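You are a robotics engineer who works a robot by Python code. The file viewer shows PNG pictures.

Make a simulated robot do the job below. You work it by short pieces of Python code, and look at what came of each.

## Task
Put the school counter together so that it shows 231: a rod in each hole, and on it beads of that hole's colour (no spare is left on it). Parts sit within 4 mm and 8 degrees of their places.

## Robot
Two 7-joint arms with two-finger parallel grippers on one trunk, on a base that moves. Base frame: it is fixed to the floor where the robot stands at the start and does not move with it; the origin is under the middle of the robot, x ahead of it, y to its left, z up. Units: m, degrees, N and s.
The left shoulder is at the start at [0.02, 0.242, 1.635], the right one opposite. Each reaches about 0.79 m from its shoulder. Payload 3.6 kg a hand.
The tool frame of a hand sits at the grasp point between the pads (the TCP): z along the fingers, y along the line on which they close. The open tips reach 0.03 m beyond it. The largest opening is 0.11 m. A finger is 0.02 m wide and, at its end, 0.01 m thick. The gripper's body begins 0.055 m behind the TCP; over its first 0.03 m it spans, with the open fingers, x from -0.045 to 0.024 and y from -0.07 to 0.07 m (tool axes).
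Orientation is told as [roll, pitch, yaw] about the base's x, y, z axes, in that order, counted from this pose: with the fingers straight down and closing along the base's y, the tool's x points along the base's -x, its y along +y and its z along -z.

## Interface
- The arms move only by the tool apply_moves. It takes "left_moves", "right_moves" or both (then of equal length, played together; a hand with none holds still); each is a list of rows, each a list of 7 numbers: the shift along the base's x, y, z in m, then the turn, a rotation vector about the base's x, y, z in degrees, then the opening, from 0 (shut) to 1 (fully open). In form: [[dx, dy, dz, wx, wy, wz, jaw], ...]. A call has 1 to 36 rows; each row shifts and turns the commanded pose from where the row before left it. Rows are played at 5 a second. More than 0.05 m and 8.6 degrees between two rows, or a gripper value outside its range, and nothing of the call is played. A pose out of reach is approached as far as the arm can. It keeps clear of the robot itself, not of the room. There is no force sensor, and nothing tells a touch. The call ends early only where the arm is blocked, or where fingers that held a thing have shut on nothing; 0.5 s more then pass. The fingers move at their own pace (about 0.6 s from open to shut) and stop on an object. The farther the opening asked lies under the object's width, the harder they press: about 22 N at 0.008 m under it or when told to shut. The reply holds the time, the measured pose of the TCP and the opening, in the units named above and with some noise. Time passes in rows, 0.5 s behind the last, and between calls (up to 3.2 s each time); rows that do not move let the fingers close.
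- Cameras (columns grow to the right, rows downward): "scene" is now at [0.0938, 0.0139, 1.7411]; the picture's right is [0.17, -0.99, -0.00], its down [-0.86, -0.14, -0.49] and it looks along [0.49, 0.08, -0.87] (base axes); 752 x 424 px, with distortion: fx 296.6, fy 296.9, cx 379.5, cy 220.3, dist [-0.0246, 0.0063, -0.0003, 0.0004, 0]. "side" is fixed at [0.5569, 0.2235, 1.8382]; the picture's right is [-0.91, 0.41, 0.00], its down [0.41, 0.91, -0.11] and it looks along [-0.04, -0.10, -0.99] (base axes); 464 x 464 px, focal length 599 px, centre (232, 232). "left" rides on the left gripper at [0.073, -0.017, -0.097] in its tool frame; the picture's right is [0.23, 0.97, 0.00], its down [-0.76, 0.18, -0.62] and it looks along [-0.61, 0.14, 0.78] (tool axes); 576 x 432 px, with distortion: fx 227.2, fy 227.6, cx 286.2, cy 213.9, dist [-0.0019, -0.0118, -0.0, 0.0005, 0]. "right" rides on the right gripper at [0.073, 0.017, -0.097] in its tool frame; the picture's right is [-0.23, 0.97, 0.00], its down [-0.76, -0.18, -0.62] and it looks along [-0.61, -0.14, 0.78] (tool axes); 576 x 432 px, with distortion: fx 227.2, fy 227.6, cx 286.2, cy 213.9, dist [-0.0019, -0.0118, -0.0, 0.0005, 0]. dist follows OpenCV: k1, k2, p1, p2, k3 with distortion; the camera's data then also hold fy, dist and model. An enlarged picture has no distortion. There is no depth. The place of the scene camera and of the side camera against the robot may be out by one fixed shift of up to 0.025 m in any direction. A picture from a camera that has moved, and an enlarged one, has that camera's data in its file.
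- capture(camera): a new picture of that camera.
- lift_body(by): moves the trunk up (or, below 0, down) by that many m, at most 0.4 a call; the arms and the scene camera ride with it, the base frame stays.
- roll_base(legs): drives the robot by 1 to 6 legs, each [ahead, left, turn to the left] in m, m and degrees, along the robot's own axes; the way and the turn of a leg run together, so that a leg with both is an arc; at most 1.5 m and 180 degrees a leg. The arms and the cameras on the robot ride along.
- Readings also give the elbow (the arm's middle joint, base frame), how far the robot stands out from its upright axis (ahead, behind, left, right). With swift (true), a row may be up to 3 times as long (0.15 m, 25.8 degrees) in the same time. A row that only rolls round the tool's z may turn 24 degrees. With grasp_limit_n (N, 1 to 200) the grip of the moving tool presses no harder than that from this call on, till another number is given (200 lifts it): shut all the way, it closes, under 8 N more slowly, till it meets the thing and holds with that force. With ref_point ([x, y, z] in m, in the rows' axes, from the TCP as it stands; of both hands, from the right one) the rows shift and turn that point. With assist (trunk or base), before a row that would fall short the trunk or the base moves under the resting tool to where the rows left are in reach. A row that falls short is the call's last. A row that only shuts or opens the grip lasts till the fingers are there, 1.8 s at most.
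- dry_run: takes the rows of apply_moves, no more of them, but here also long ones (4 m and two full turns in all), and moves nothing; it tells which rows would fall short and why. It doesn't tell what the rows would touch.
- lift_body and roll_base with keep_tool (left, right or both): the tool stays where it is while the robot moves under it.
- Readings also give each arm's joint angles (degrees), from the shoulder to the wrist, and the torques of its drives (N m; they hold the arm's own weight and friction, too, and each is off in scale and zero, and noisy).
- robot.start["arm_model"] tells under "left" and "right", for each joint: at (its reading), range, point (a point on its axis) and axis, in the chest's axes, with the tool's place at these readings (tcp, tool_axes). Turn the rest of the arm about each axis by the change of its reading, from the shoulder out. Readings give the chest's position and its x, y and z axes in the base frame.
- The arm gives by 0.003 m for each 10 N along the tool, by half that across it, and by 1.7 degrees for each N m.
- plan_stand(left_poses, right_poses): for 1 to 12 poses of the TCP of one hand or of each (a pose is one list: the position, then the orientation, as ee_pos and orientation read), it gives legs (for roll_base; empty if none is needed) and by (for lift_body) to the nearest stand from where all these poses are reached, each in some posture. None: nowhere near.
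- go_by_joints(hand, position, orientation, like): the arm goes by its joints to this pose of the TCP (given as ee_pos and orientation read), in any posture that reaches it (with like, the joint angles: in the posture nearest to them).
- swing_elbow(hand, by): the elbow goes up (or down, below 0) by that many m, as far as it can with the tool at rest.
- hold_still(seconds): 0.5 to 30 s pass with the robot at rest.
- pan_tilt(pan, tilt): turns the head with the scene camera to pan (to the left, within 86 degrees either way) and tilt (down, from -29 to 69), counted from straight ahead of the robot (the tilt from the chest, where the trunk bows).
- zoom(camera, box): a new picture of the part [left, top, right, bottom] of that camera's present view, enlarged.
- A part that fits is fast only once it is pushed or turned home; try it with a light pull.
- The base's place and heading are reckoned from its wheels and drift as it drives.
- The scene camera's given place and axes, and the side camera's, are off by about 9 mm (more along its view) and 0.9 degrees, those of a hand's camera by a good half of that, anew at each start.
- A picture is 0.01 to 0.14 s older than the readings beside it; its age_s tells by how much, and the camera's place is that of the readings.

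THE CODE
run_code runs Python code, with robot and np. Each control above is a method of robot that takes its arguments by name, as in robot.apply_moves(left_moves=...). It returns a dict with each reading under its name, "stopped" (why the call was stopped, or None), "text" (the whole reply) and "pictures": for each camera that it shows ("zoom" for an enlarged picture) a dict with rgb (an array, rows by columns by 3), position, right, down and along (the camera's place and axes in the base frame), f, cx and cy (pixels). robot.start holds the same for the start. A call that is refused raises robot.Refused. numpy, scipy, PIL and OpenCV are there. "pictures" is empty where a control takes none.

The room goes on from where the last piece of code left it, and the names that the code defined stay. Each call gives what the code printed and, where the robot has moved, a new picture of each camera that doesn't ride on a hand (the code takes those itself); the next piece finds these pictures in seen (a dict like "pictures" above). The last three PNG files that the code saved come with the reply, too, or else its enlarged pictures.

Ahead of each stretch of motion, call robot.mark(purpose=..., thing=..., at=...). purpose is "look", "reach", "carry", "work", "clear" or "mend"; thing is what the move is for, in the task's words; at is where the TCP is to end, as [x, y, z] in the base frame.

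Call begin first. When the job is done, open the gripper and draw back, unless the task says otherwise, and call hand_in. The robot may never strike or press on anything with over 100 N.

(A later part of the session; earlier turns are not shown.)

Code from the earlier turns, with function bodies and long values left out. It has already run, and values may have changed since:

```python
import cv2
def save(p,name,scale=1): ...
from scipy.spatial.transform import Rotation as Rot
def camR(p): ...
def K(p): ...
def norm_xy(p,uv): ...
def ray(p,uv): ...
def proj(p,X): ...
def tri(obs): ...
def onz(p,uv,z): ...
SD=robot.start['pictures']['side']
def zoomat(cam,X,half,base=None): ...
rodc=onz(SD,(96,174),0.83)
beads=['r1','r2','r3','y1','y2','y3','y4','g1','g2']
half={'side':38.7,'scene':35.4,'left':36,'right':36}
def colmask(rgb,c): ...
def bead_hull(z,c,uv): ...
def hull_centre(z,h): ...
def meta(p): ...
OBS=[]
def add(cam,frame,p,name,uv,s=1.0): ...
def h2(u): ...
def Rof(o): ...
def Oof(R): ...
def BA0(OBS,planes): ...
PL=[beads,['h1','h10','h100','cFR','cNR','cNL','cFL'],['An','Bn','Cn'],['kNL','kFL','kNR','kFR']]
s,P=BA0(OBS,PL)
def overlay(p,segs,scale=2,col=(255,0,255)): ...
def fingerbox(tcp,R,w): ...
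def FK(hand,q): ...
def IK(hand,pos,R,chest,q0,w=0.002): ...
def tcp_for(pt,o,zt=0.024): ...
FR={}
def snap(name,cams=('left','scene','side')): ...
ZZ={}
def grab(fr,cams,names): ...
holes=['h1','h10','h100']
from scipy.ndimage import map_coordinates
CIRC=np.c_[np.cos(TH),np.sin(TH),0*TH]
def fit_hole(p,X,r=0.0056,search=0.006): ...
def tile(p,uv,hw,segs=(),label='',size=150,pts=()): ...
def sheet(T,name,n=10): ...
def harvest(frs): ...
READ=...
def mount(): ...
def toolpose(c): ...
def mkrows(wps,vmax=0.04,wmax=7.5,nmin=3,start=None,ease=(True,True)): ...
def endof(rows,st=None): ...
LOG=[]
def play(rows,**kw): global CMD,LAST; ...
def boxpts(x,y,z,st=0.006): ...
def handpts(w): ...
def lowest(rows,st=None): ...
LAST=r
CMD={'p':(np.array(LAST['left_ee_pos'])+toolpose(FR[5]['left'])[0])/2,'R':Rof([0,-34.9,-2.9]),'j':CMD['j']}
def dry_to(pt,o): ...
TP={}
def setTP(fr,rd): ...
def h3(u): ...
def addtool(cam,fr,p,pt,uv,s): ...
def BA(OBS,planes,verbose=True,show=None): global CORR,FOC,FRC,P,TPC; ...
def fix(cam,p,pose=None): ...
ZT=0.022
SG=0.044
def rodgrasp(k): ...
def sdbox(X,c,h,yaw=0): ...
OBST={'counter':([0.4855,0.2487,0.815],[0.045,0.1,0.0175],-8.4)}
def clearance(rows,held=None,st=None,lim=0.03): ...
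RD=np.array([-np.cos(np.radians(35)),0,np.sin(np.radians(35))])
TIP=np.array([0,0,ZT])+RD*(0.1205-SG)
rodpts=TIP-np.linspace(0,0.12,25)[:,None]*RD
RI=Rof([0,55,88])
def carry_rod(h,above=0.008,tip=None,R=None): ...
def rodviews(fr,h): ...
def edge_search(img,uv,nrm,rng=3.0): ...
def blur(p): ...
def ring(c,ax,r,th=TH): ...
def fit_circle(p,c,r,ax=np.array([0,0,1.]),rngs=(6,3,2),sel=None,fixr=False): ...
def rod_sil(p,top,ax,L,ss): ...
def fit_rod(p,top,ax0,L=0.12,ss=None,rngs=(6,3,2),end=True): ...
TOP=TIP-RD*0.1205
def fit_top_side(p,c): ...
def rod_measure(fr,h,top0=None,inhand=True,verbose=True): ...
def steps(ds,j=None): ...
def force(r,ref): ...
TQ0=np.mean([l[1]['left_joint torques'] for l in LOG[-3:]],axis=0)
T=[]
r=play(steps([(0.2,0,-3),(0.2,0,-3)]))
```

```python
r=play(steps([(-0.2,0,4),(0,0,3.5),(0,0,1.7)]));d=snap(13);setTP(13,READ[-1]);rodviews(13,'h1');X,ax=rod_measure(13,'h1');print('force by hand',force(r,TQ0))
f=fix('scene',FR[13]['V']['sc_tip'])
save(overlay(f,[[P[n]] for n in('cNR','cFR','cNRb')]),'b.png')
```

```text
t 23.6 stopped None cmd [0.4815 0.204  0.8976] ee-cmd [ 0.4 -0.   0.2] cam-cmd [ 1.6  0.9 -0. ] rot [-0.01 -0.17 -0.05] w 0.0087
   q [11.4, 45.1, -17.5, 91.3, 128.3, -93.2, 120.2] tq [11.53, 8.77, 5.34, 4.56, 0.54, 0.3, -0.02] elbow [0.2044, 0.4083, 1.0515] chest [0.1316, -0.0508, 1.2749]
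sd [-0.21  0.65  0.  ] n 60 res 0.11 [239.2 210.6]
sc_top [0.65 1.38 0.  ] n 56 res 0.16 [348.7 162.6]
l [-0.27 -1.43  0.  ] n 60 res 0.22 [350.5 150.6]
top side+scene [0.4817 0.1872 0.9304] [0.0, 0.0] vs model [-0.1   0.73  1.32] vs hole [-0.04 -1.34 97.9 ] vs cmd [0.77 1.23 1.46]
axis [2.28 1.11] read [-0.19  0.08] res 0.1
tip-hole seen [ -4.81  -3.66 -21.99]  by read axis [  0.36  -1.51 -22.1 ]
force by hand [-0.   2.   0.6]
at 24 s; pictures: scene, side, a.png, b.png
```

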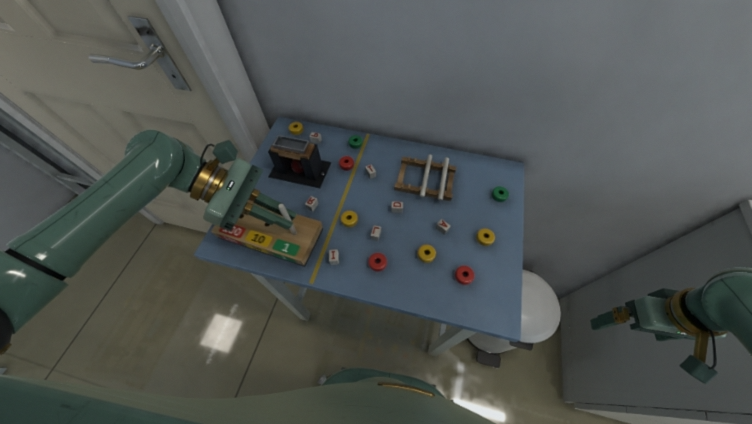

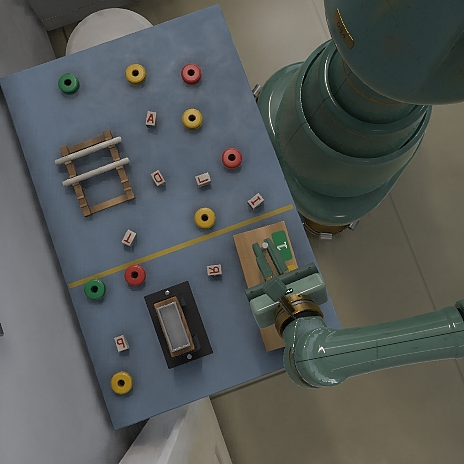

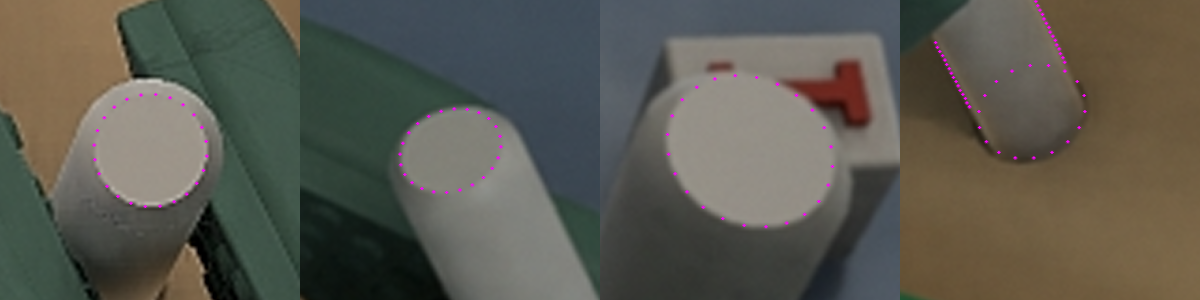

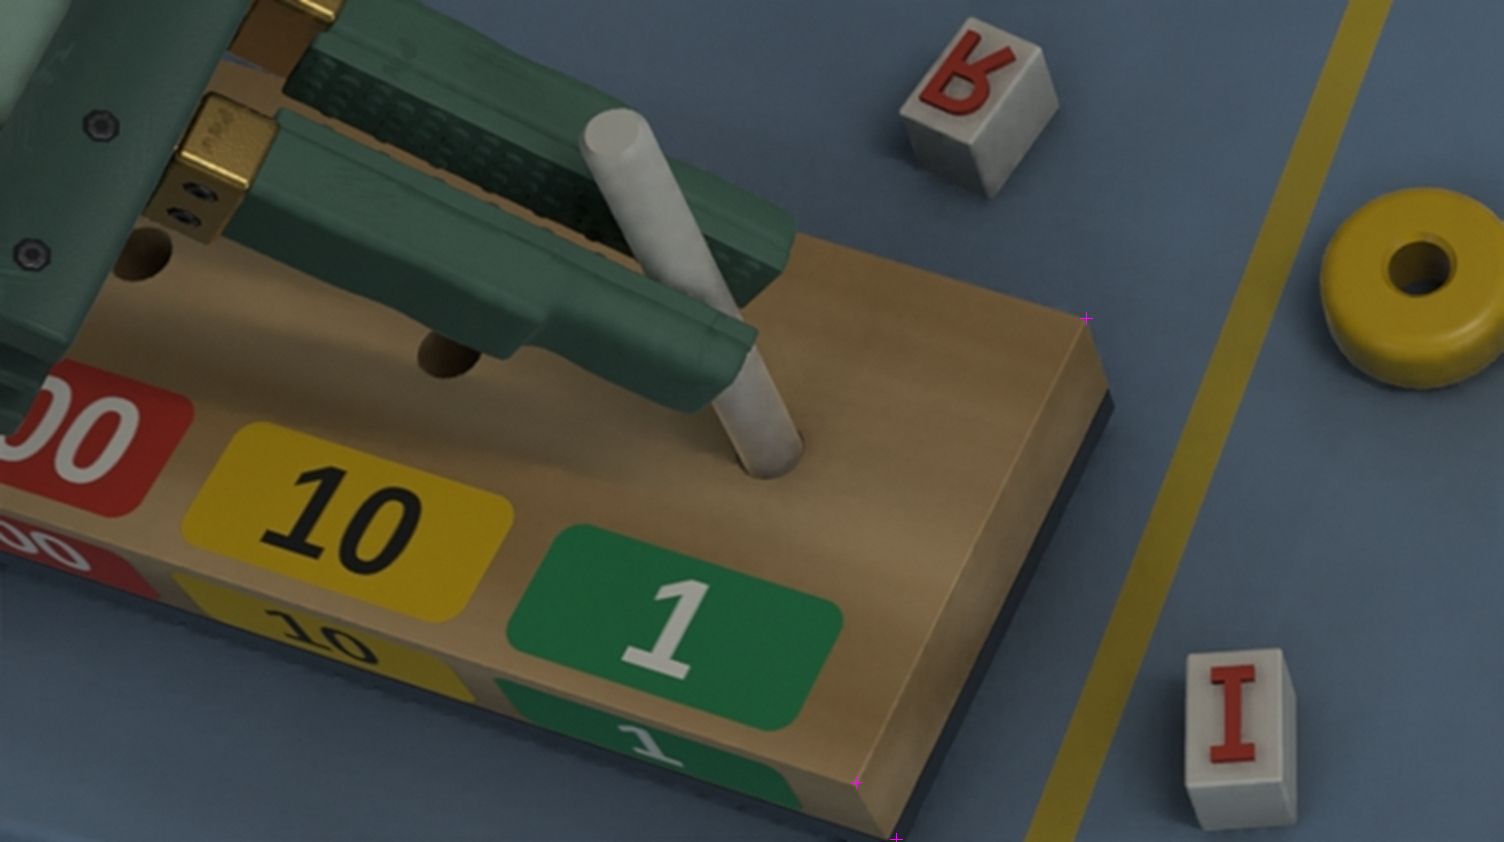

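```python
for hn in holes:
    f=fix('side',ZZ[3,'side',hn]);c,rad,_=fit_hole(f,P[hn],0.0053,0.001);v=c-f['position'];a0=np.arctan2(v[1],v[0]);th=a0+np.radians(np.linspace(-40,40,17));g=blur(f).mean(2)
    dd=np.arange(0.012,0.04,0.0005);pr=[]
    for x in dd:
        uv=proj(f,c-[0,0,x]+np.c_[np.cos(th),np.sin(th),0*th]*0.0053);pr.append(map_coordinates(g,uv.T[::-1],order=3).mean())
    print(hn,'radius',round(rad,2),'depth',dd[np.argmin(np.gradient(pr))].round(4))
for n in('cNR','cFR'): pass
OBST['rod_h1']=(P['h1']+[0,0,0.048],[0.005,0.005,0.048],0)
# remeasure the rods left on the rack
Zk=zoomat('side',rodc,45,SD)
save(overlay(fix('side',Zk),[[P[n]] for n in('Bn','Cn','Bf','Cf','kNL','kFL','kNR','kFR')]),'a.png')
def to_rod(k,st):
    gp,gR=rodgrasp(k)
    def mix(a): return Rot.from_rotvec(Rot.from_matrix(gR@st['R'].T).as_rotvec()*a).as_matrix()@st['R']
    p1=st['p']+[0,0.004,0.07];pm=p1*0.55+gp*0.45;pm[2]=p1[2]+0.012
    return mkrows([(p1,st['R'],0.028),(pm,mix(0.42),0.028),(gp+[-0.008,0,0.035],gR,0.028),(gp,gR,0.028)],vmax=0.03,start=st)
pre=steps([(0,0.4,-2.5),(0,0.3,-2.5),(0,0,0)])+steps([(0,0,0)],0.028/0.11)
st=endof(pre)[-1];rows,e=to_rod('B',st);print(len(rows));clearance(rows,st=st)
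```

```text
h1 radius 5.33 depth 0.0245
h10 radius 5.32 depth 0.026
h100 radius 5.3 depth 0.024
24
   ('hand', 'rod_h1') {0: 8, 1: 8, 2: 8, 3: 9, 4: 12, 5: 18, 6: 27}
   ('hand', 'rack') {20: 15, 21: -3, 22: -12, 23: -12}
   ('hand', 'table') {21: 21, 22: 10, 23: 7}
at 24 s; pictures: a.png
```

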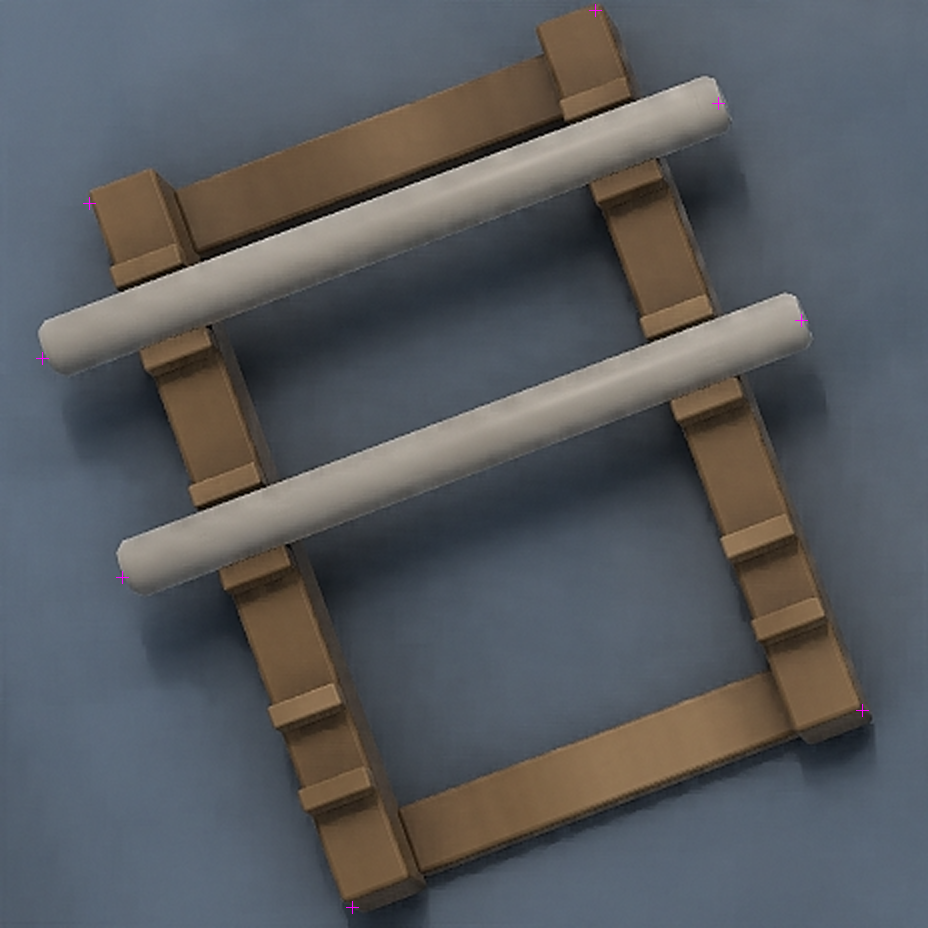

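```python
for fr in(8,9,10):
    V=FR[fr]['V']
    for k,cam in(('sd','side'),('sc_top','scene'),('l','left')): add(cam,fr,V[k],f'top{fr}',V[k+'_uv'],0.5)
MT,MR,sd=mount();print(MT,sd);MT=np.clip(MT,[0.0725,-0.0175,-0.0975],[0.0735,-0.0165,-0.0965])
for i in range(14): setTP(i,READ[i])
s=BA(OBS,PL,True,holes+beads+['An','top8','top9','top10'])
for fr in(8,9,10): print(((P[f'top{fr}']-TPC[fr][0])@TPC[fr][1]-TOP)*1e3)
```

```text
[ 0.07367132 -0.01681829 -0.09768344] [0.00072069 0.00069284 0.00075879]
side [ 3.5 19.   4.9] [0.47 0.01 0.06] -0.04
scene [-12.2   1.4  30.4] [ 0.37 -0.   -0.46] -0.12
left [0.3 1.3 0.2] [ 0.23  0.12 -0.04] -0.08
right [ 5.5 -0.9  0.3] [ 0.12 -0.11 -0.34] 0.07
drift [-0.2 -0.8 -0.3] rms 0.36 tool [ 1.5 -0.5  1.6  0.8 -0.2 -1.  -1.   0.1  2.  -0.3 -0.9 -1.1 -1.6  2.6]
tool 0 [ 0.2  0.1 -0.1] [0.03 0.   0.01]
tool 1 [-0.3  0.5 -0. ] [0.04 0.01 0.03]
tool 2 [ 0.3 -0.5  0.4] [-0.03 -0.02  0.02]
tool 3 [ 0.2 -0.4  0.3] [-0.02 -0.01  0.03]
tool 4 [ 0.2 -0.2  0.5] [-0.   -0.01 -0.02]
tool 5 [-0.7  0.4 -0.5] [ 0.04  0.03 -0.05]
tool 6 [-0.3 -0.2 -0.6] [-0. -0.  0.]
tool 8 [0.1 0.1 0.1] [-0.02 -0.02  0.01]
tool 9 [ 0.3 -0.2  0.1] [0. 0. 0.]
tool 10 [-0.1  0.4 -0.2] [-0. -0. -0.]
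scene 0 [ 0.1  0.1 -0. ] [-0.01  0.01 -0.  ]
scene 1 [-0.1  0.  -0. ] [-0.   -0.01 -0.  ]
scene 2 [-0.  0. -0.] [ 0. -0. -0.]
scene 3 [-0.  0. -0.] [ 0. -0. -0.]
scene 4 [-0.  0.  0.] [ 0. -0.  0.]
scene 5 [ 0.  -0.   0.1] [0.   0.01 0.  ]
scene 8 [ 0. -0. -0.] [ 0.  0. -0.]
scene 9 [0. 0. 0.] [-0.  0. -0.]
scene 10 [-0.  -0.1 -0. ] [ 0.01 -0.    0.  ]
h1 [0.4814 0.1884 0.8328]
h10 [0.4902 0.2478 0.8327]
h100 [0.499  0.3071 0.8327]
r1 [ 0.4617 -0.1525  0.8068]
r2 [0.4595 0.0166 0.8069]
r3 [0.694  0.1337 0.8068]
y1 [ 0.4939 -0.0764  0.807 ]
y2 [ 0.5517 -0.1925  0.8069]
y3 [0.5454 0.0933 0.807 ]
y4 [0.7856 0.2894 0.8069]
g1 [ 0.6666 -0.2257  0.8069]
g2 [0.7655 0.1276 0.8069]
An [ 0.6262 -0.0122  0.8177]
top8 [0.4824 0.1912 0.9619]
top9 [0.4821 0.1886 0.9527]
top10 [0.4819 0.1882 0.933 ]
[-0.18178917 -0.03633285 -1.15428464]
[-0.3689352   0.03540795 -0.62446326]
[-0.05334642 -0.14468658 -1.45159715]
at 24 s; pictures: none, as the robot has not moved
```

```python
fk=fix('side',Zk)
for n,u in {'Bn':(803,319),'Bf':(122,569),'Cn':(722,102),'Cf':(43,350)}.items(): P[n]=onz(fk,h2(u),P['An'][2])
RODP={n:P[n].copy() for n in('Bn','Bf','Cn','Cf')}
def rodgrasp(k):
    v=RODP[k+'f']-RODP[k+'n'];v/=np.linalg.norm(v);o=[0,-35,float(np.degrees(np.arctan2(v[1],v[0])))]
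    return tcp_for(RODP[k+'n']+v*SG,o,ZT)+[0,0.0007,0],Rof(o)
rows,e=to_rod('B',st)
print(robot.dry_run(left_moves=pre+rows)['text'])
robot.mark(purpose='work',thing='rod',at=st['p'].tolist())
r=play(pre[:2]);print(force(r,TQ0))
robot.mark(purpose='clear',thing='rod',at=(st['p']+[0,0.004,0.07]).tolist())
r=play(pre[3:])
robot.mark(purpose='reach',thing='rod',at=e['p'].tolist())
r=play(rows);d=snap(14);setTP(14,READ[-1])
Zf=robot.zoom(camera='left',box=[170,90,390,255])['pictures']['zoom']
save(overlay(fix('left',Zf,TP[14]),[[P[n]] for n in('Bn','Cn','Bf','Cf')]+fingerbox(*TP[14],r['left_grip_width'])+[ring(TP[14][0]+TP[14][1]@TOP,TP[14][1]@RD,0.0038),ring(TP[14][0]+TP[14][1]@TIP,TP[14][1]@RD,0.005)]),'b.png')
```

```text
every row is in reach
t 24.4 stopped None cmd [0.4815 0.2047 0.8926] ee-cmd [ 0.7 -1.5  2.3] cam-cmd [0.6 1.1 3.4] rot [-0.3  -0.05 -0.02] w 0.0087
   q [11.1, 44.1, -16.4, 90.9, 128.1, -94.5, 120.6] tq [9.54, 7.61, 4.08, 3.13, -0.33, 0.04, -0.04] elbow [0.2051, 0.4, 1.0454] chest [0.1302, -0.0506, 1.2731]
[ 0.9  0.8 -5.5]
t 25.2 stopped None cmd [0.4815 0.2047 0.8926] ee-cmd [-0.7 -0.1  0.2] cam-cmd [-0.4  0.5 -0.8] rot [ 0.1 -0.  -0. ] w 0.0277
   q [11.1, 44.0, -16.6, 90.8, 127.5, -94.4, 120.7] tq [11.17, 8.28, 4.64, 5.2, 0.63, 0.42, 0.06] elbow [0.2039, 0.3979, 1.0456] chest [0.1305, -0.0502, 1.2731]
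t 30.4 stopped None cmd [ 0.655  -0.0536  0.8357] ee-cmd [-0.7 -0.2 -0.5] cam-cmd [-0.8 -1.3 -0.2] rot [ 0.25 -0.02 -0.3 ] w 0.0277
   q [48.8, 2.8, -71.7, 63.8, 32.2, -73.7, 83.6] tq [20.12, -4.16, 3.47, 4.65, -0.48, 0.13, -0.01] elbow [0.375, 0.1779, 1.0545] chest [0.1291, -0.0504, 1.2749]
at 30 s; pictures: scene, side, b.png
```

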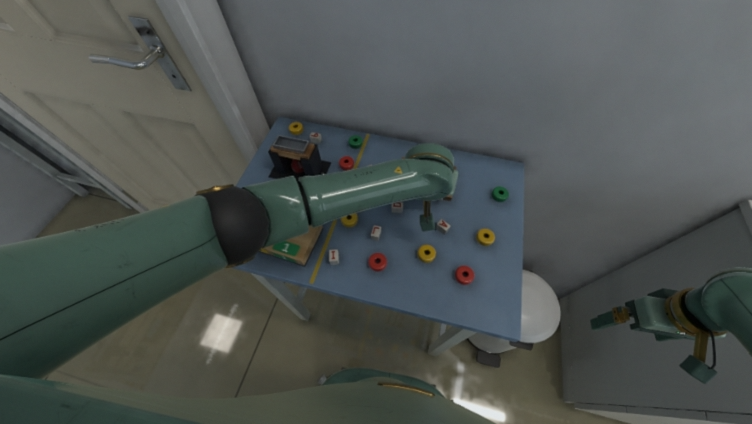

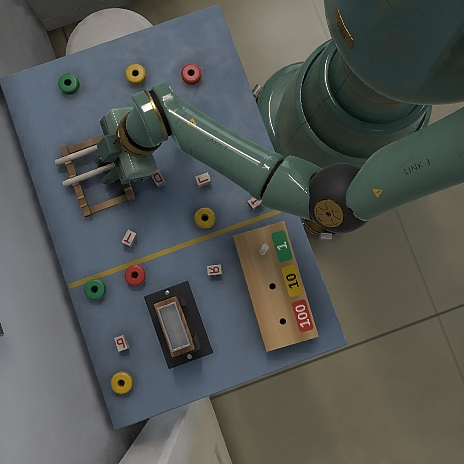

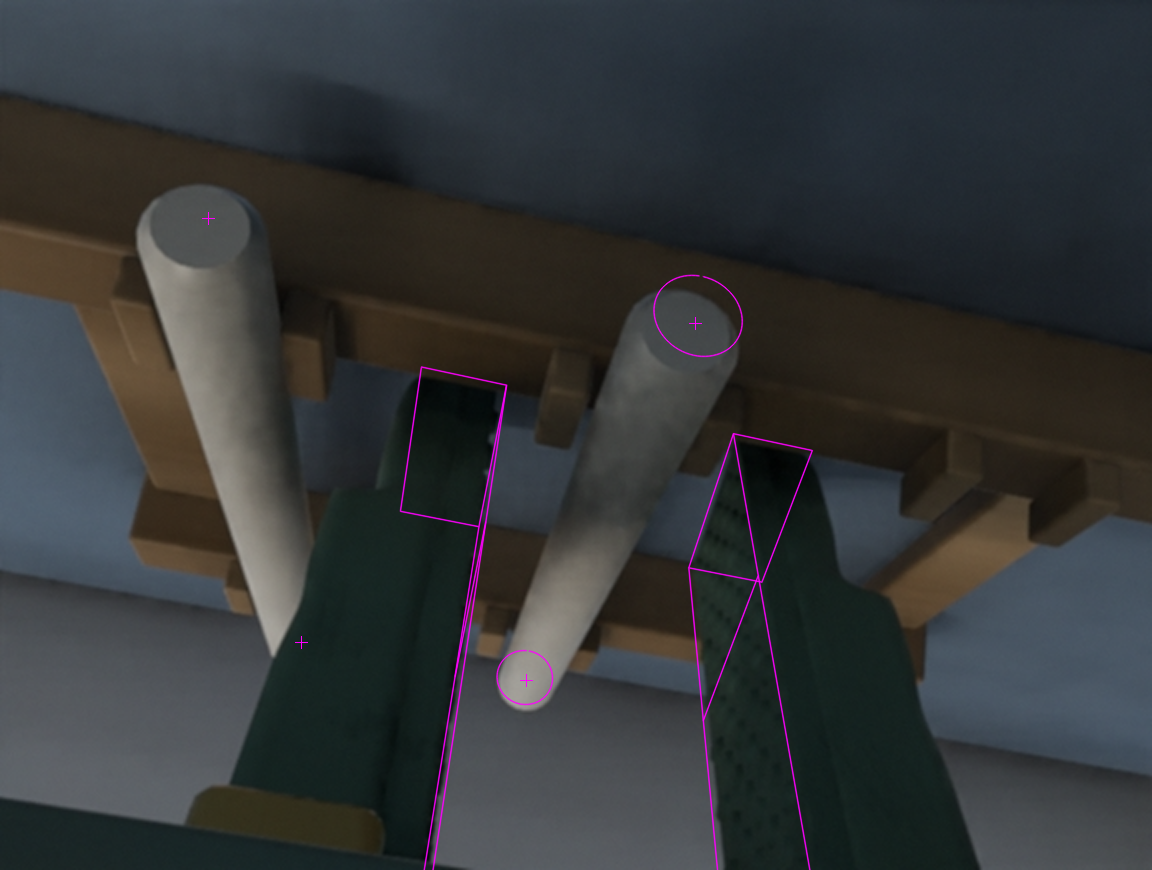

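```python
r=play([[0,0,0,0,0,0,0.0]])
def inhand_top():
    z=robot.zoom(camera='left',box=[170,90,390,255])['pictures']['zoom']
    pose=(np.zeros(3),RI);f=fix('left',z,pose);top=RI@TOP
    c,rr,e,q=fit_circle(f,top+[0,0.001,0],0.0038,rngs=(5,3,2,1.25),fixr=True);print('in hand',((c-top)*1e3).round(2),len(q),e,proj(f,c))
    save(tile(f,proj(f,c)[0],60,pts=proj(f,c+CIRC[::3]*0.0038),size=400),'a.png');return c-top
dh=inhand_top()
def carry_rod(h,off,above=0.006):
    R=RI;pe=P[h]+[0,0,above]-R@TIP-off
    def mix(a): return Rot.from_rotvec(Rot.from_matrix(R@CMD['R'].T).as_rotvec()*a).as_matrix()@CMD['R']
    pm=(CMD['p']+pe)/2+[0.02,-0.01,0];pm[2]=0.965
    return mkrows([(CMD['p']+[0,0,0.03],CMD['R'],0),(pm,mix(0.55),0),(pe+[0.018,0,0.03],mix(0.96),0),(pe,R,0)],vmax=0.03)
rows,e=carry_rod('h10',np.array([0.0007,0.0028,0]));print(len(rows));clearance(rows,(rodpts,0.01),lim=0.045);print(robot.dry_run(left_moves=rows)['text'])
```

```text
t 31.0 stopped None cmd [ 0.655  -0.0536  0.8357] ee-cmd [-1.1  0.3 -0.8] cam-cmd [-1.2 -0.8 -0.5] rot [ 0.25 -0.02 -0.3 ] w 0.0088
   q [48.8, 2.9, -71.6, 63.9, 32.2, -73.8, 83.6] tq [19.99, -3.48, 3.94, 5.25, -0.42, 0.1, 0.06] elbow [0.375, 0.1779, 1.0545] chest [0.1291, -0.0503, 1.2749]
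in hand [0.32 3.1  0.  ] 49 0.2079454540439944 [[345.46333994 173.18347654]]
22
   ('hand', 'blkA') {0: 34, 1: 42}
   ('hand', 'blkD') {0: 43}
   ('hand', 'rack') {0: -12, 1: -6, 2: 12, 3: 35}
   ('hand', 'table') {0: 9, 1: 18, 2: 37}
   ('held', 'blkD') {0: 41, 1: 41}
   ('held', 'rack') {0: -3, 1: 6, 2: 24, 3: 44}
   ('held', 'table') {0: 21, 1: 30, 20: 44, 21: 40}
   ('held', 'box') {13: 41, 14: 39}
   ('hand', 'rod_h1') {16: 37, 17: 36, 18: 41, 19: 40, 20: 39, 21: 39}
   ('held', 'counter') {17: 38, 18: 34, 19: 19, 20: 10, 21: 6}
every row is in reach
at 31 s; pictures: scene, side, a.png
```

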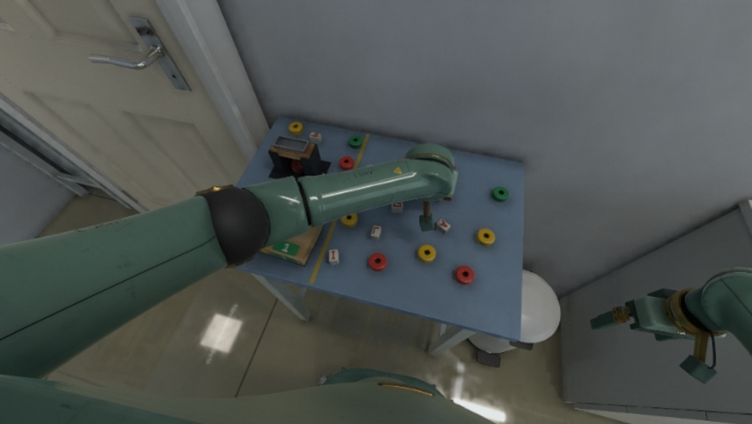

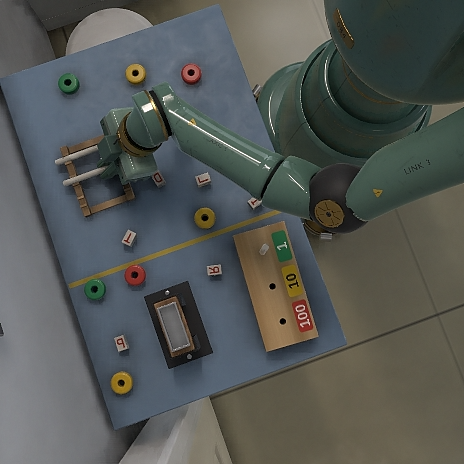

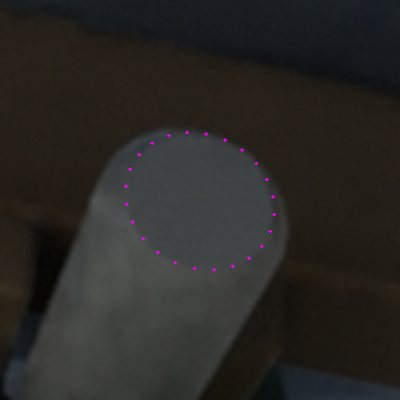

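```python
rows,e=carry_rod('h10',np.array([0.0007,0.003,-0.0012]))
robot.mark(purpose='carry',thing='rod',at=(e['p']-[0,0,0.03]).tolist())
r=play(rows);d=snap(15);setTP(15,READ[-1]);rodviews(15,'h10')
DT=np.array([0,0.0018,-0.0012])
X,ax=rod_measure(15,'h10',TP[15][0]+TP[15][1]@TOP+DT)
save(overlay(fix('scene',FR[15]['V']['sc_tip']),[[P[n]] for n in('cNR','cFR','cNL')]+[P[h]+CIRC*0.0053 for h in holes]),'b.png')
```

```text
t 35.9 stopped None cmd [0.4901 0.2628 0.929 ] ee-cmd [-1.  -1.4 -0.2] cam-cmd [ 1.  -1.7  0.3] rot [ 0.28 -0.36 -0.41] w 0.0088
   q [13.8, 52.6, -16.3, 87.7, 138.5, -98.8, 119.0] tq [12.69, 8.98, 4.98, 3.87, 0.65, 0.36, -0.01] elbow [0.2095, 0.4331, 1.0814] chest [0.1309, -0.05, 1.2727]
sd [0.1  2.65 0.  ] n 57 res 0.14 [257.6 221.7]
sc_top [0.57 3.05 0.  ] n 57 res 0.08 [330.4 159.3]
l [0.06 0.67 0.  ] n 54 res 0.07 [345.5 173.9]
top side+scene [0.4893 0.2475 0.9598] [0.0, 0.0] vs model [0.16 2.63 0.63] vs hole [ -0.88  -0.25 127.06] vs cmd [-0.18  2.75 -0.64]
axis [-0.45 -0.09] read [-0.37 -0.26] res 0.11
tip-hole seen [ 0.06 -0.06  7.06]  by read axis [-0.11  0.28  7.06]
at 36 s; pictures: scene, side, a.png, b.png
```

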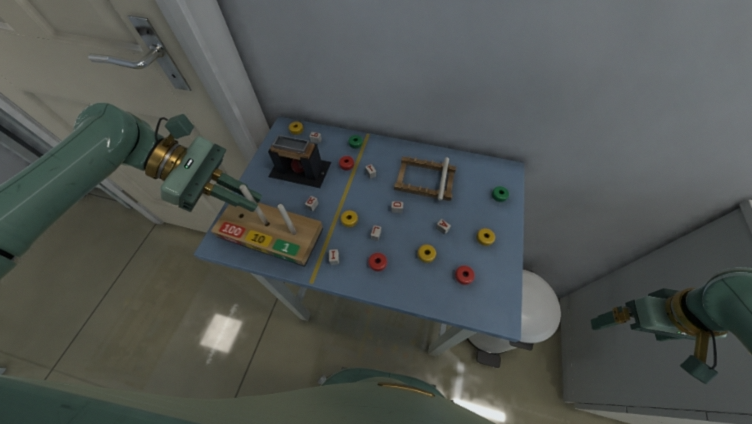

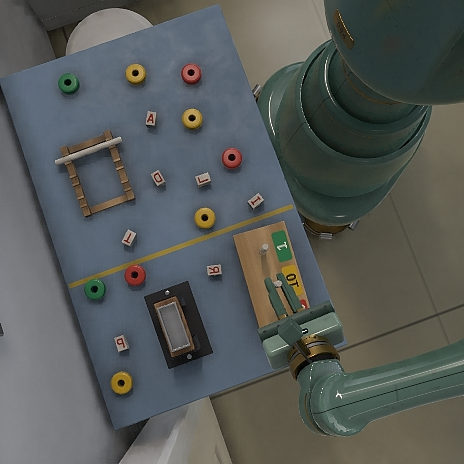

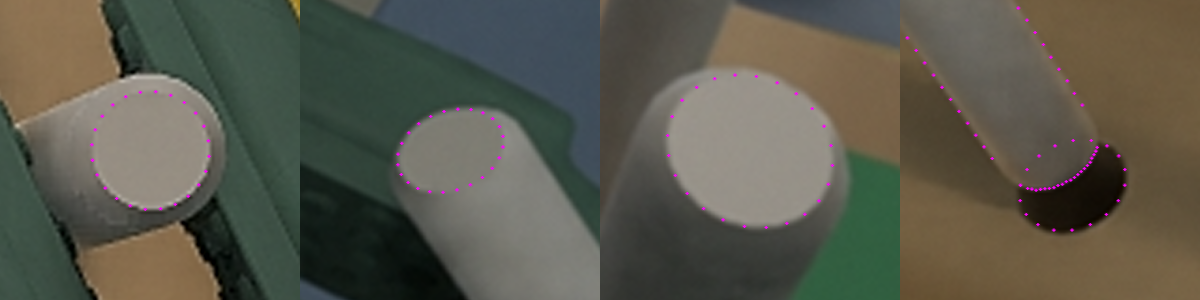

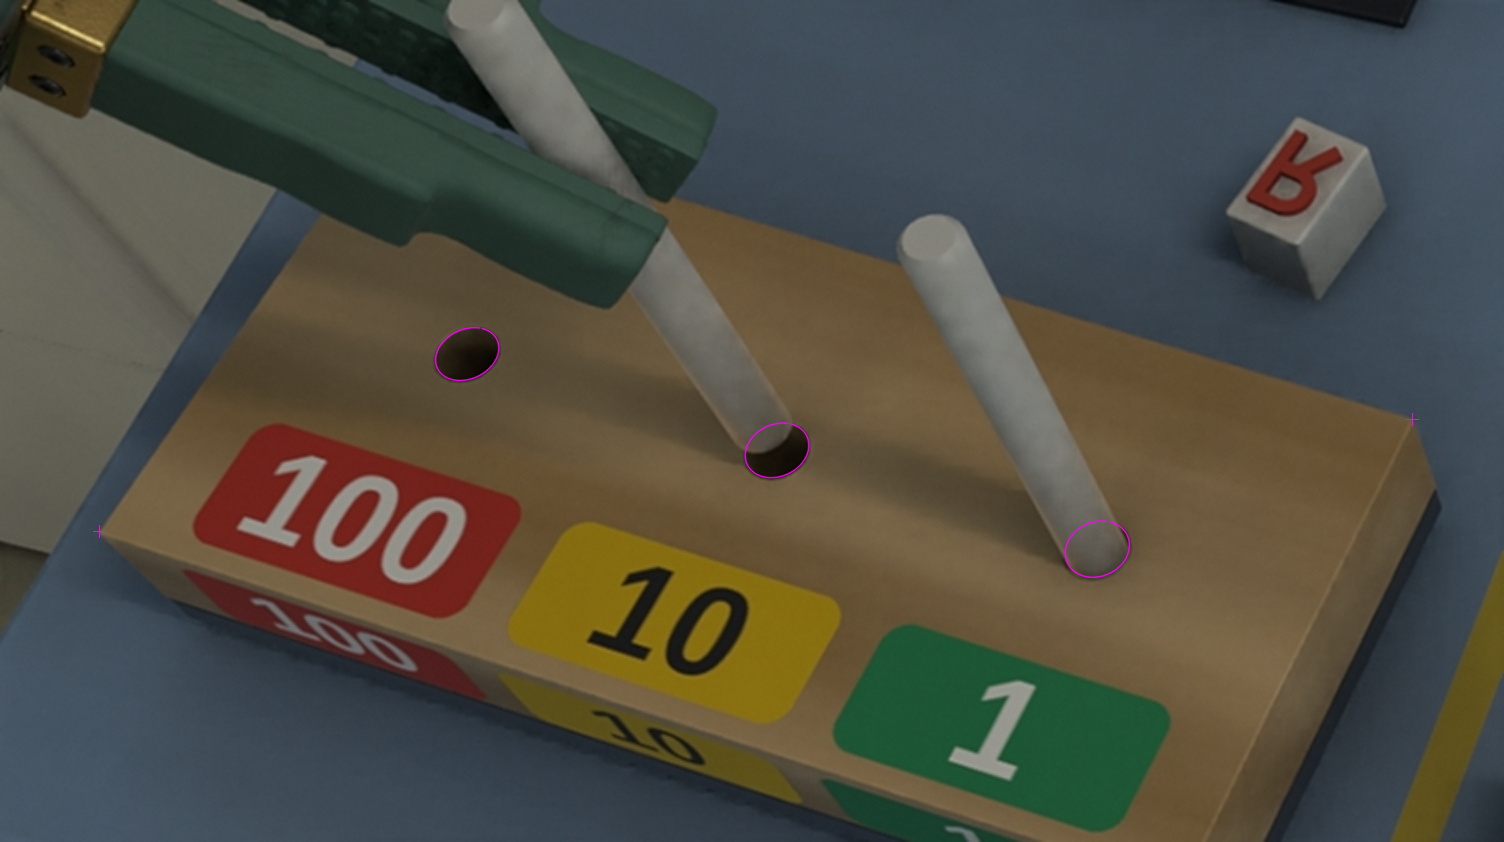

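```python
TQ0=np.array(LAST['left_joint torques']);X0=X.copy()
robot.mark(purpose='work',thing='rod',at=(CMD['p']-[0,0,0.031]).tolist())
r=play(steps([(0,0,-3),(0,0,-3),(0,0,-3),(0,0,-3)]));print(force(r,TQ0));d=snap(16);setTP(16,READ[-1]);rodviews(16,'h10');X,ax=rod_measure(16,'h10',X0-[0,0,0.012])
if X[2]-P['h10'][2]<0.1168:
    r=play(steps([(0.1,0,-5),(0.1,0,-6),(0.1,0,-5),(0,0,-4),(0,0,-3),(0,0,-2.5)]));print(force(r,TQ0));d=snap(17);setTP(17,READ[-1]);rodviews(17,'h10');X,ax=rod_measure(17,'h10',P['h10']+[0,0,0.096])
```

```text
t 37.0 stopped None cmd [0.4901 0.2628 0.917 ] ee-cmd [-0.7  0.2  1.1] cam-cmd [ 0.1 -0.3 -0.4] rot [ 0.19 -0.35  0.09] w 0.0088
   q [13.4, 51.5, -16.4, 86.1, 137.5, -98.2, 117.4] tq [12.85, 9.65, 4.95, 4.08, 0.65, 0.32, 0.01] elbow [0.2071, 0.427, 1.0783] chest [0.1309, -0.0499, 1.2727]
[-0.4  0.3  0.4]
sd [-0.23  0.56  0.  ] n 58 res 0.1 [255.5 224.7]
sc_top [0.03 0.71 0.  ] n 56 res 0.1 [334.8 161.2]
l [-0.13 -0.26  0.  ] n 52 res 0.08 [345.5 173.8]
top side+scene [0.4891 0.2481 0.9481] [0.0, 0.0] vs model [-0.18  0.53  0.31] vs hole [ -1.06   0.28 115.36] vs cmd [-0.36  3.28 -0.34]
axis [0.3  0.81] read [-0.28 -0.15] res 0.14
tip-hole seen [-1.68 -1.43 -4.62]  by read axis [-0.48  0.59 -4.64]
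t 38.5 stopped None cmd [0.4904 0.2628 0.8915] ee-cmd [0.7 0.4 7.6] cam-cmd [0.9 0.3 5.8] rot [-0.42 -0.44  0.16] w 0.0088
   q [13.8, 48.4, -16.1, 81.6, 136.3, -99.9, 114.8] tq [4.74, 7.57, 0.68, -0.48, -2.24, -0.47, -0.07] elbow [0.211, 0.4166, 1.0688] chest [0.1289, -0.0513, 1.2741]
[  1.6  -0.8 -18.3]
sd [-0.4   1.06  0.  ] n 58 res 0.15 [248.3 230.7]
sc_top [-0.38  1.09  0.  ] n 56 res 0.13 [332.4 167. ]
l [0.5 0.1 0. ] n 55 res 0.07 [344.5 173.3]
top side+scene [0.4898 0.2488 0.9288] [0.0, 0.0] vs model [-0.4   1.06  0.04] vs hole [-0.4   1.06 96.04] vs cmd [-0.    4.06  5.84]
axis [1.08 2.05] read [-0.44  0.43] res 0.11
tip-hole seen [ -2.67  -3.24 -23.86]  by read axis [  0.52   0.17 -23.95]
at 39 s; pictures: scene, side, a.png
```

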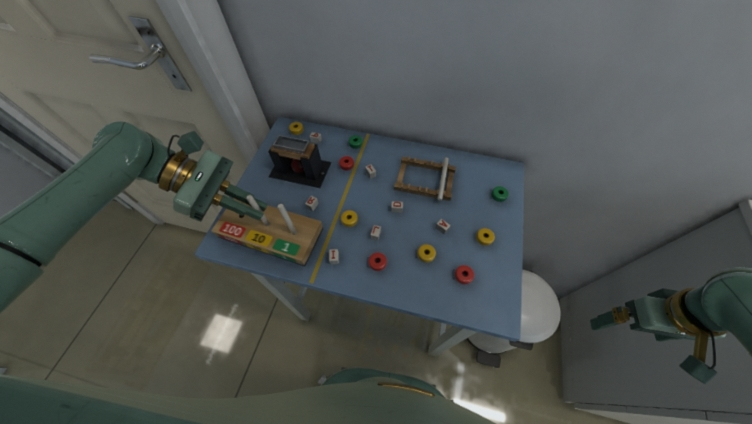

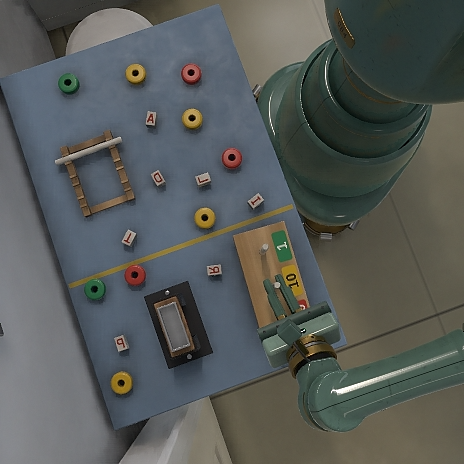

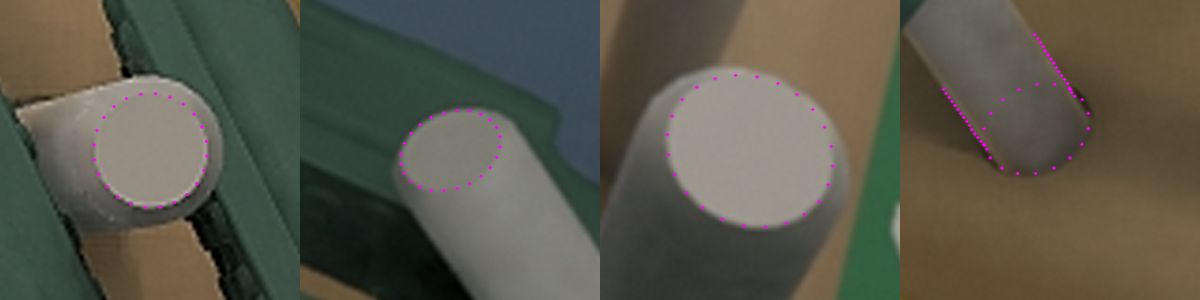

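```python
r=play(steps([(0,0,3.5),(0,0,2.2),(0,0,0.8),(0,0,0.4)]));print(force(r,TQ0));d=snap(18);setTP(18,READ[-1]);rodviews(18,'h10');X,ax=rod_measure(18,'h10',P['h10']+[0,0,0.096])
def rodtop(h,guess=None,tiles=None):
    top=P[h]+[0,0,0.096] if guess is None else guess;ob=[]
    for cam in('side','scene'):
        b=robot.capture(camera=cam)['pictures'][cam];f=fix(cam,zoomat(cam,top,half[cam],fix(cam,b)))
        if cam=='side': c,rr,e,q=fit_top_side(f,top);top=c
        else: c,rr,e,q=fit_circle(f,top,0.0038,rngs=(3,2,1.25,1.25),fixr=True)
        uv=proj(f,c)[0];ob.append((f,uv))
        if tiles is not None: tiles.append(tile(f,uv,40,pts=proj(f,c+CIRC[::3]*0.0038),size=250,label=h))
    X,e=tri(ob);print(h,'top vs hole',((X-P[h])*1e3).round(2),e,'side only',((top-P[h])*1e3).round(2));return X
T=[];rodtop('h1',tiles=T);sheet(T,'b.png',2)
```

```text
t 39.7 stopped None cmd [0.4904 0.2628 0.8984] ee-cmd [0.4 0.3 1. ] cam-cmd [-0.7  0.7 -0.5] rot [ 0.09 -0.35 -0.01] w 0.0088
   q [13.5, 48.8, -16.1, 82.5, 135.9, -99.4, 115.2] tq [12.56, 10.05, 4.63, 3.31, 0.47, 0.13, 0.07] elbow [0.211, 0.4225, 1.0696] chest [0.1312, -0.0497, 1.2738]
[-1.   1.2 -0.4]
sd [-0.93  0.77  0.  ] n 55 res 0.13 [249.7 228.8]
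sc_top [-0.84  0.9   0.  ] n 53 res 0.12 [336.6 166.2]
l [-0.67 -0.19  0.  ] n 51 res 0.09 [345.3 173.5]
top side+scene [0.4892 0.2486 0.9289] [0.0, 0.0] vs model [-0.93  0.78  0.17] vs hole [-0.93  0.78 96.17] vs cmd [-0.53  3.78 -0.93]
axis [1.13 1.77] read [-0.37 -0.07] res 0.07
tip-hole seen [ -3.29  -2.93 -23.75]  by read axis [ -0.16   0.92 -23.82]
h1 top vs hole [ 0.02  0.48 96.09] [0.0, 0.0] side only [ 0.04  0.44 96.  ]
at 40 s; pictures: scene, side, a.png, b.png
```

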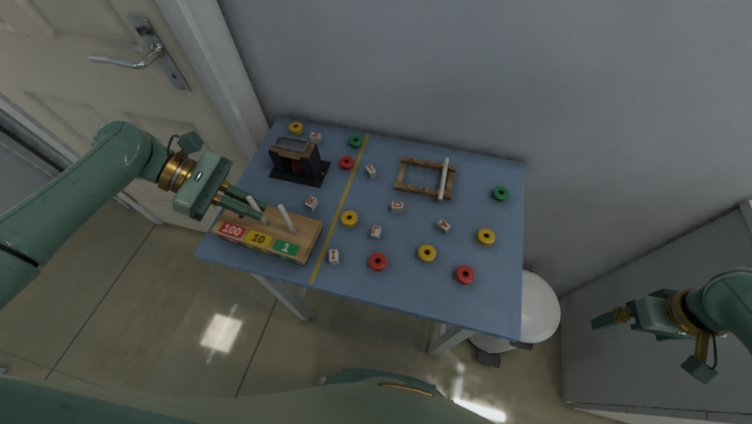

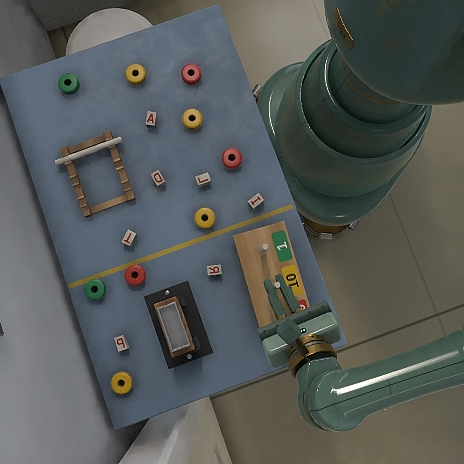

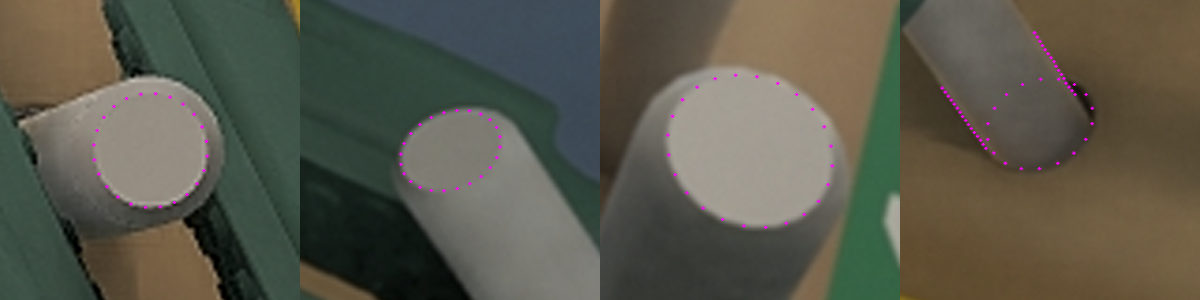

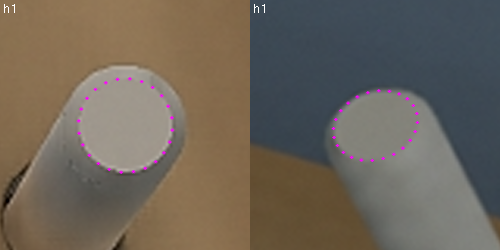

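```python
r=play(steps([(0,0,0.4),(0,0,0.4)]));print(force(r,TQ0));d=snap(19);setTP(19,READ[-1]);rodviews(19,'h10');X,ax=rod_measure(19,'h10',P['h10']+[0,0,0.096])
```

```text
t 40.2 stopped None cmd [0.4904 0.2628 0.8992] ee-cmd [-1.3 -0.7 -1.2] cam-cmd [-0.6  0.6 -0.9] rot [ 0.19 -0.29  0.21] w 0.0088
   q [13.5, 48.9, -16.2, 82.7, 135.8, -99.4, 115.4] tq [12.91, 10.27, 4.74, 4.16, 0.7, 0.28, -0.02] elbow [0.211, 0.4225, 1.0696] chest [0.1313, -0.0495, 1.2739]
[-0.9  0.3  0.7]
sd [-0.7   0.54  0.  ] n 55 res 0.1 [248.5 228.3]
sc_top [-0.34  1.    0.  ] n 58 res 0.11 [336.7 161.3]
l [-1.31 -0.51  0.  ] n 57 res 0.08 [345.5 173.4]
top side+scene [0.4895 0.2483 0.9293] [0.0, 0.0] vs model [-0.68  0.57  0.63] vs hole [-0.68  0.57 96.63] vs cmd [-0.28  3.57 -1.27]
axis [1.23 1.6 ] read [-0.29 -0.17] res 0.07
tip-hole seen [ -3.26  -2.78 -23.3 ]  by read axis [ -0.06   0.92 -23.37]
at 40 s; pictures: scene, side, a.png
```

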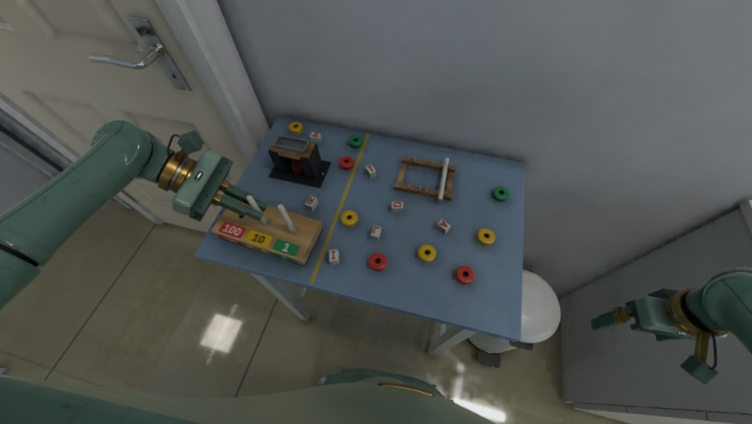

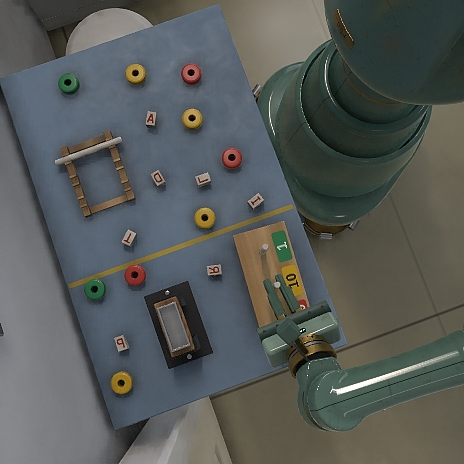

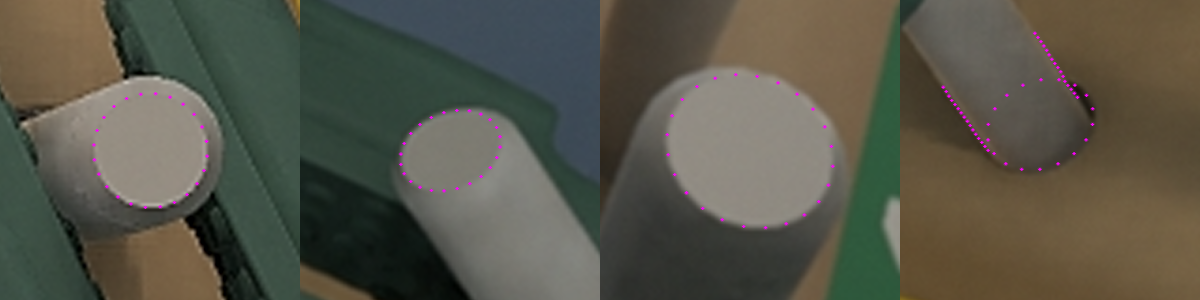

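```python
OBST['rod_h10']=(P['h10']+[0,0,0.048],[0.005,0.005,0.048],0)
Zk2=zoomat('side',rodc,45,SD)
g0=cv2.cvtColor(Zk['rgb'],cv2.COLOR_RGB2GRAY);g1=cv2.cvtColor(Zk2['rgb'],cv2.COLOR_RGB2GRAY)
for n,u in {'Cn':(722,102),'Cf':(43,350)}.items():
    x,y=np.round(h2(u)).astype(int);m=cv2.matchTemplate(g1[y-20:y+21,x-20:x+21],g0[y-14:y+15,x-14:x+15],cv2.TM_CCOEFF_NORMED)
    sh=np.array(cv2.minMaxLoc(m)[3])-6;print(n,sh,m.max());assert m.max()>0.9
    RODP[n]=onz(fix('side',Zk2),h2(u)+sh,P['An'][2])
def rodgrasp(k):
    v=RODP[k+'f']-RODP[k+'n'];v/=np.linalg.norm(v);o=[0,-35,float(np.degrees(np.arctan2(v[1],v[0])))]
    return tcp_for(RODP[k+'n']+v*SG,o,ZT)+[0.0008,0.0,0.0008],Rof(o)
pre=steps([(0.3,-0.3,-2),(0.2,-0.2,-1.3)])+steps([(0,0,0)],0.028/0.11)
st=endof(pre)[-1];rows,e=to_rod('C',st);print(len(rows));clearance(rows,st=st,lim=0.04);print(robot.dry_run(left_moves=pre+rows)['text'])
```

```text
Cn [1 2] 0.97021013
Cf [1 1] 0.9885923
24
   ('hand', 'counter') {0: 40}
   ('hand', 'rod_h1') {0: 39, 4: 33, 5: 19, 6: 18, 7: 27}
   ('hand', 'rod_h10') {0: 9, 1: 9, 2: 9, 3: 8, 4: 16, 5: 28}
   ('hand', 'rack') {19: 37, 20: 16, 21: -2, 22: -12, 23: -12}
   ('hand', 'table') {21: 22, 22: 12, 23: 8}
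   ('hand', 'blkA') {22: 34, 23: 30}
every row is in reach
at 40 s; pictures: scene, side, 390_zoom.png
```

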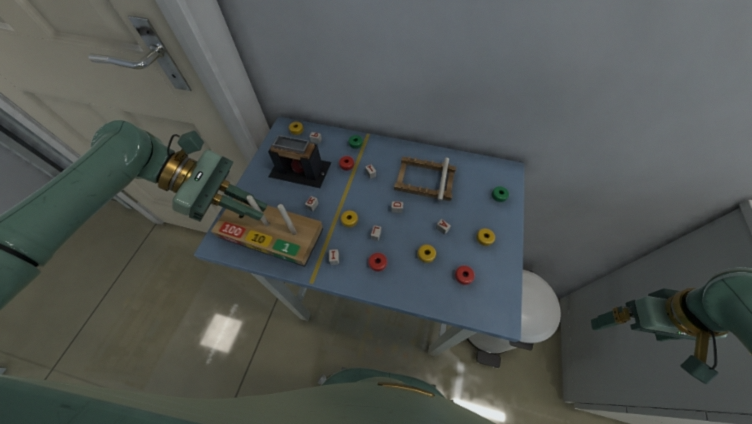

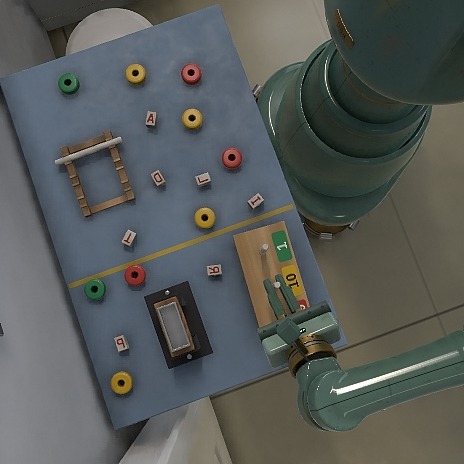

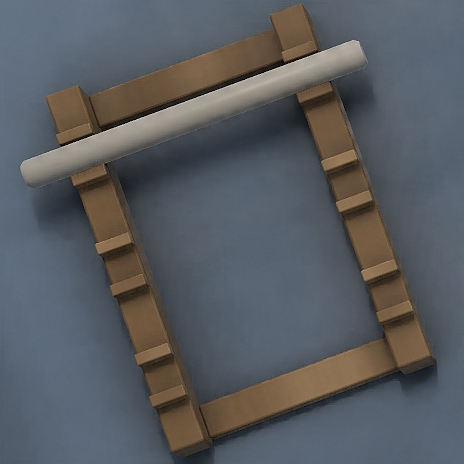

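```python
def to_rod(k,st):
    gp,gR=rodgrasp(k)
    def mix(a): return Rot.from_rotvec(Rot.from_matrix(gR@st['R'].T).as_rotvec()*a).as_matrix()@st['R']
    p1=st['p']+[0,0.004,0.08];pm=p1*0.55+gp*0.45;pm[2]=p1[2]+0.012
    return mkrows([(p1,st['R'],0.028),(pm,mix(0.42),0.028),(gp+[-0.008,0,0.035],gR,0.028),(gp,gR,0.028)],vmax=0.032,start=st)
rows,e=to_rod('C',st);clearance(rows,st=st,lim=0.03);t=robot.dry_run(left_moves=pre+rows)['text'];print(t);assert 'every row' in t
robot.mark(purpose='work',thing='rod',at=st['p'].tolist())
r=play(pre[:2]);print(force(r,TQ0))
robot.mark(purpose='clear',thing='rod',at=(st['p']+[0,0.004,0.08]).tolist())
r=play(pre[2:])
robot.mark(purpose='reach',thing='rod',at=e['p'].tolist())
r=play(rows);d=snap(20);setTP(20,READ[-1])
Zf=robot.zoom(camera='left',box=[170,90,390,255])['pictures']['zoom']
save(overlay(fix('left',Zf,TP[20]),[[RODP[n]] for n in('Cn','Cf')]+fingerbox(*TP[20],r['left_grip_width'])+[ring(TP[20][0]+TP[20][1]@TOP,TP[20][1]@RD,0.0038),ring(TP[20][0]+TP[20][1]@TIP,TP[20][1]@RD,0.005)]),'b.png')
```

```text
('hand', 'rod_h10') {0: 9, 1: 9, 2: 9, 3: 9, 4: 24}
   ('hand', 'rod_h1') {5: 28, 6: 27}
   ('hand', 'rack') {20: 18, 21: -1, 22: -12, 23: -12}
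   ('hand', 'table') {21: 23, 22: 12, 23: 8}
every row is in reach
t 40.8 stopped None cmd [0.4909 0.2623 0.8959] ee-cmd [-1.3 -0.3  1.9] cam-cmd [-0.8  1.1  2.5] rot [ 0.19 -0.35  0.09] w 0.0088
   q [13.8, 48.7, -16.3, 82.1, 135.9, -99.5, 115.2] tq [10.8, 8.43, 3.54, 2.66, -0.15, 0.1, -0.08] elbow [0.2129, 0.4197, 1.0697] chest [0.1304, -0.05, 1.2734]
[ 0.3 -0.6 -5.4]
t 41.4 stopped None cmd [0.4909 0.2623 0.8959] ee-cmd [-0.8  1.1 -1. ] cam-cmd [ 0.1  1.6 -0.7] rot [ 0.09 -0.23  0.13] w 0.0276
   q [13.8, 48.5, -16.4, 81.8, 135.8, -99.6, 114.9] tq [11.81, 9.12, 4.86, 4.7, 0.64, 0.37, 0.02] elbow [0.2142, 0.4193, 1.0671] chest [0.1312, -0.05, 1.273]
t 46.8 stopped None cmd [ 0.6534 -0.0935  0.8365] ee-cmd [ 1.4  0.9 -0.5] cam-cmd [ 1.2  1.6 -0.5] rot [-0.16  0.01 -0.33] w 0.0276
   q [51.2, -3.8, -74.4, 56.2, 32.4, -72.0, 85.3] tq [19.72, -4.41, 3.49, 5.42, -0.34, 0.06, 0.05] elbow [0.3815, 0.1405, 1.0655] chest [0.1312, -0.0504, 1.273]
at 47 s; pictures: scene, side, b.png
```

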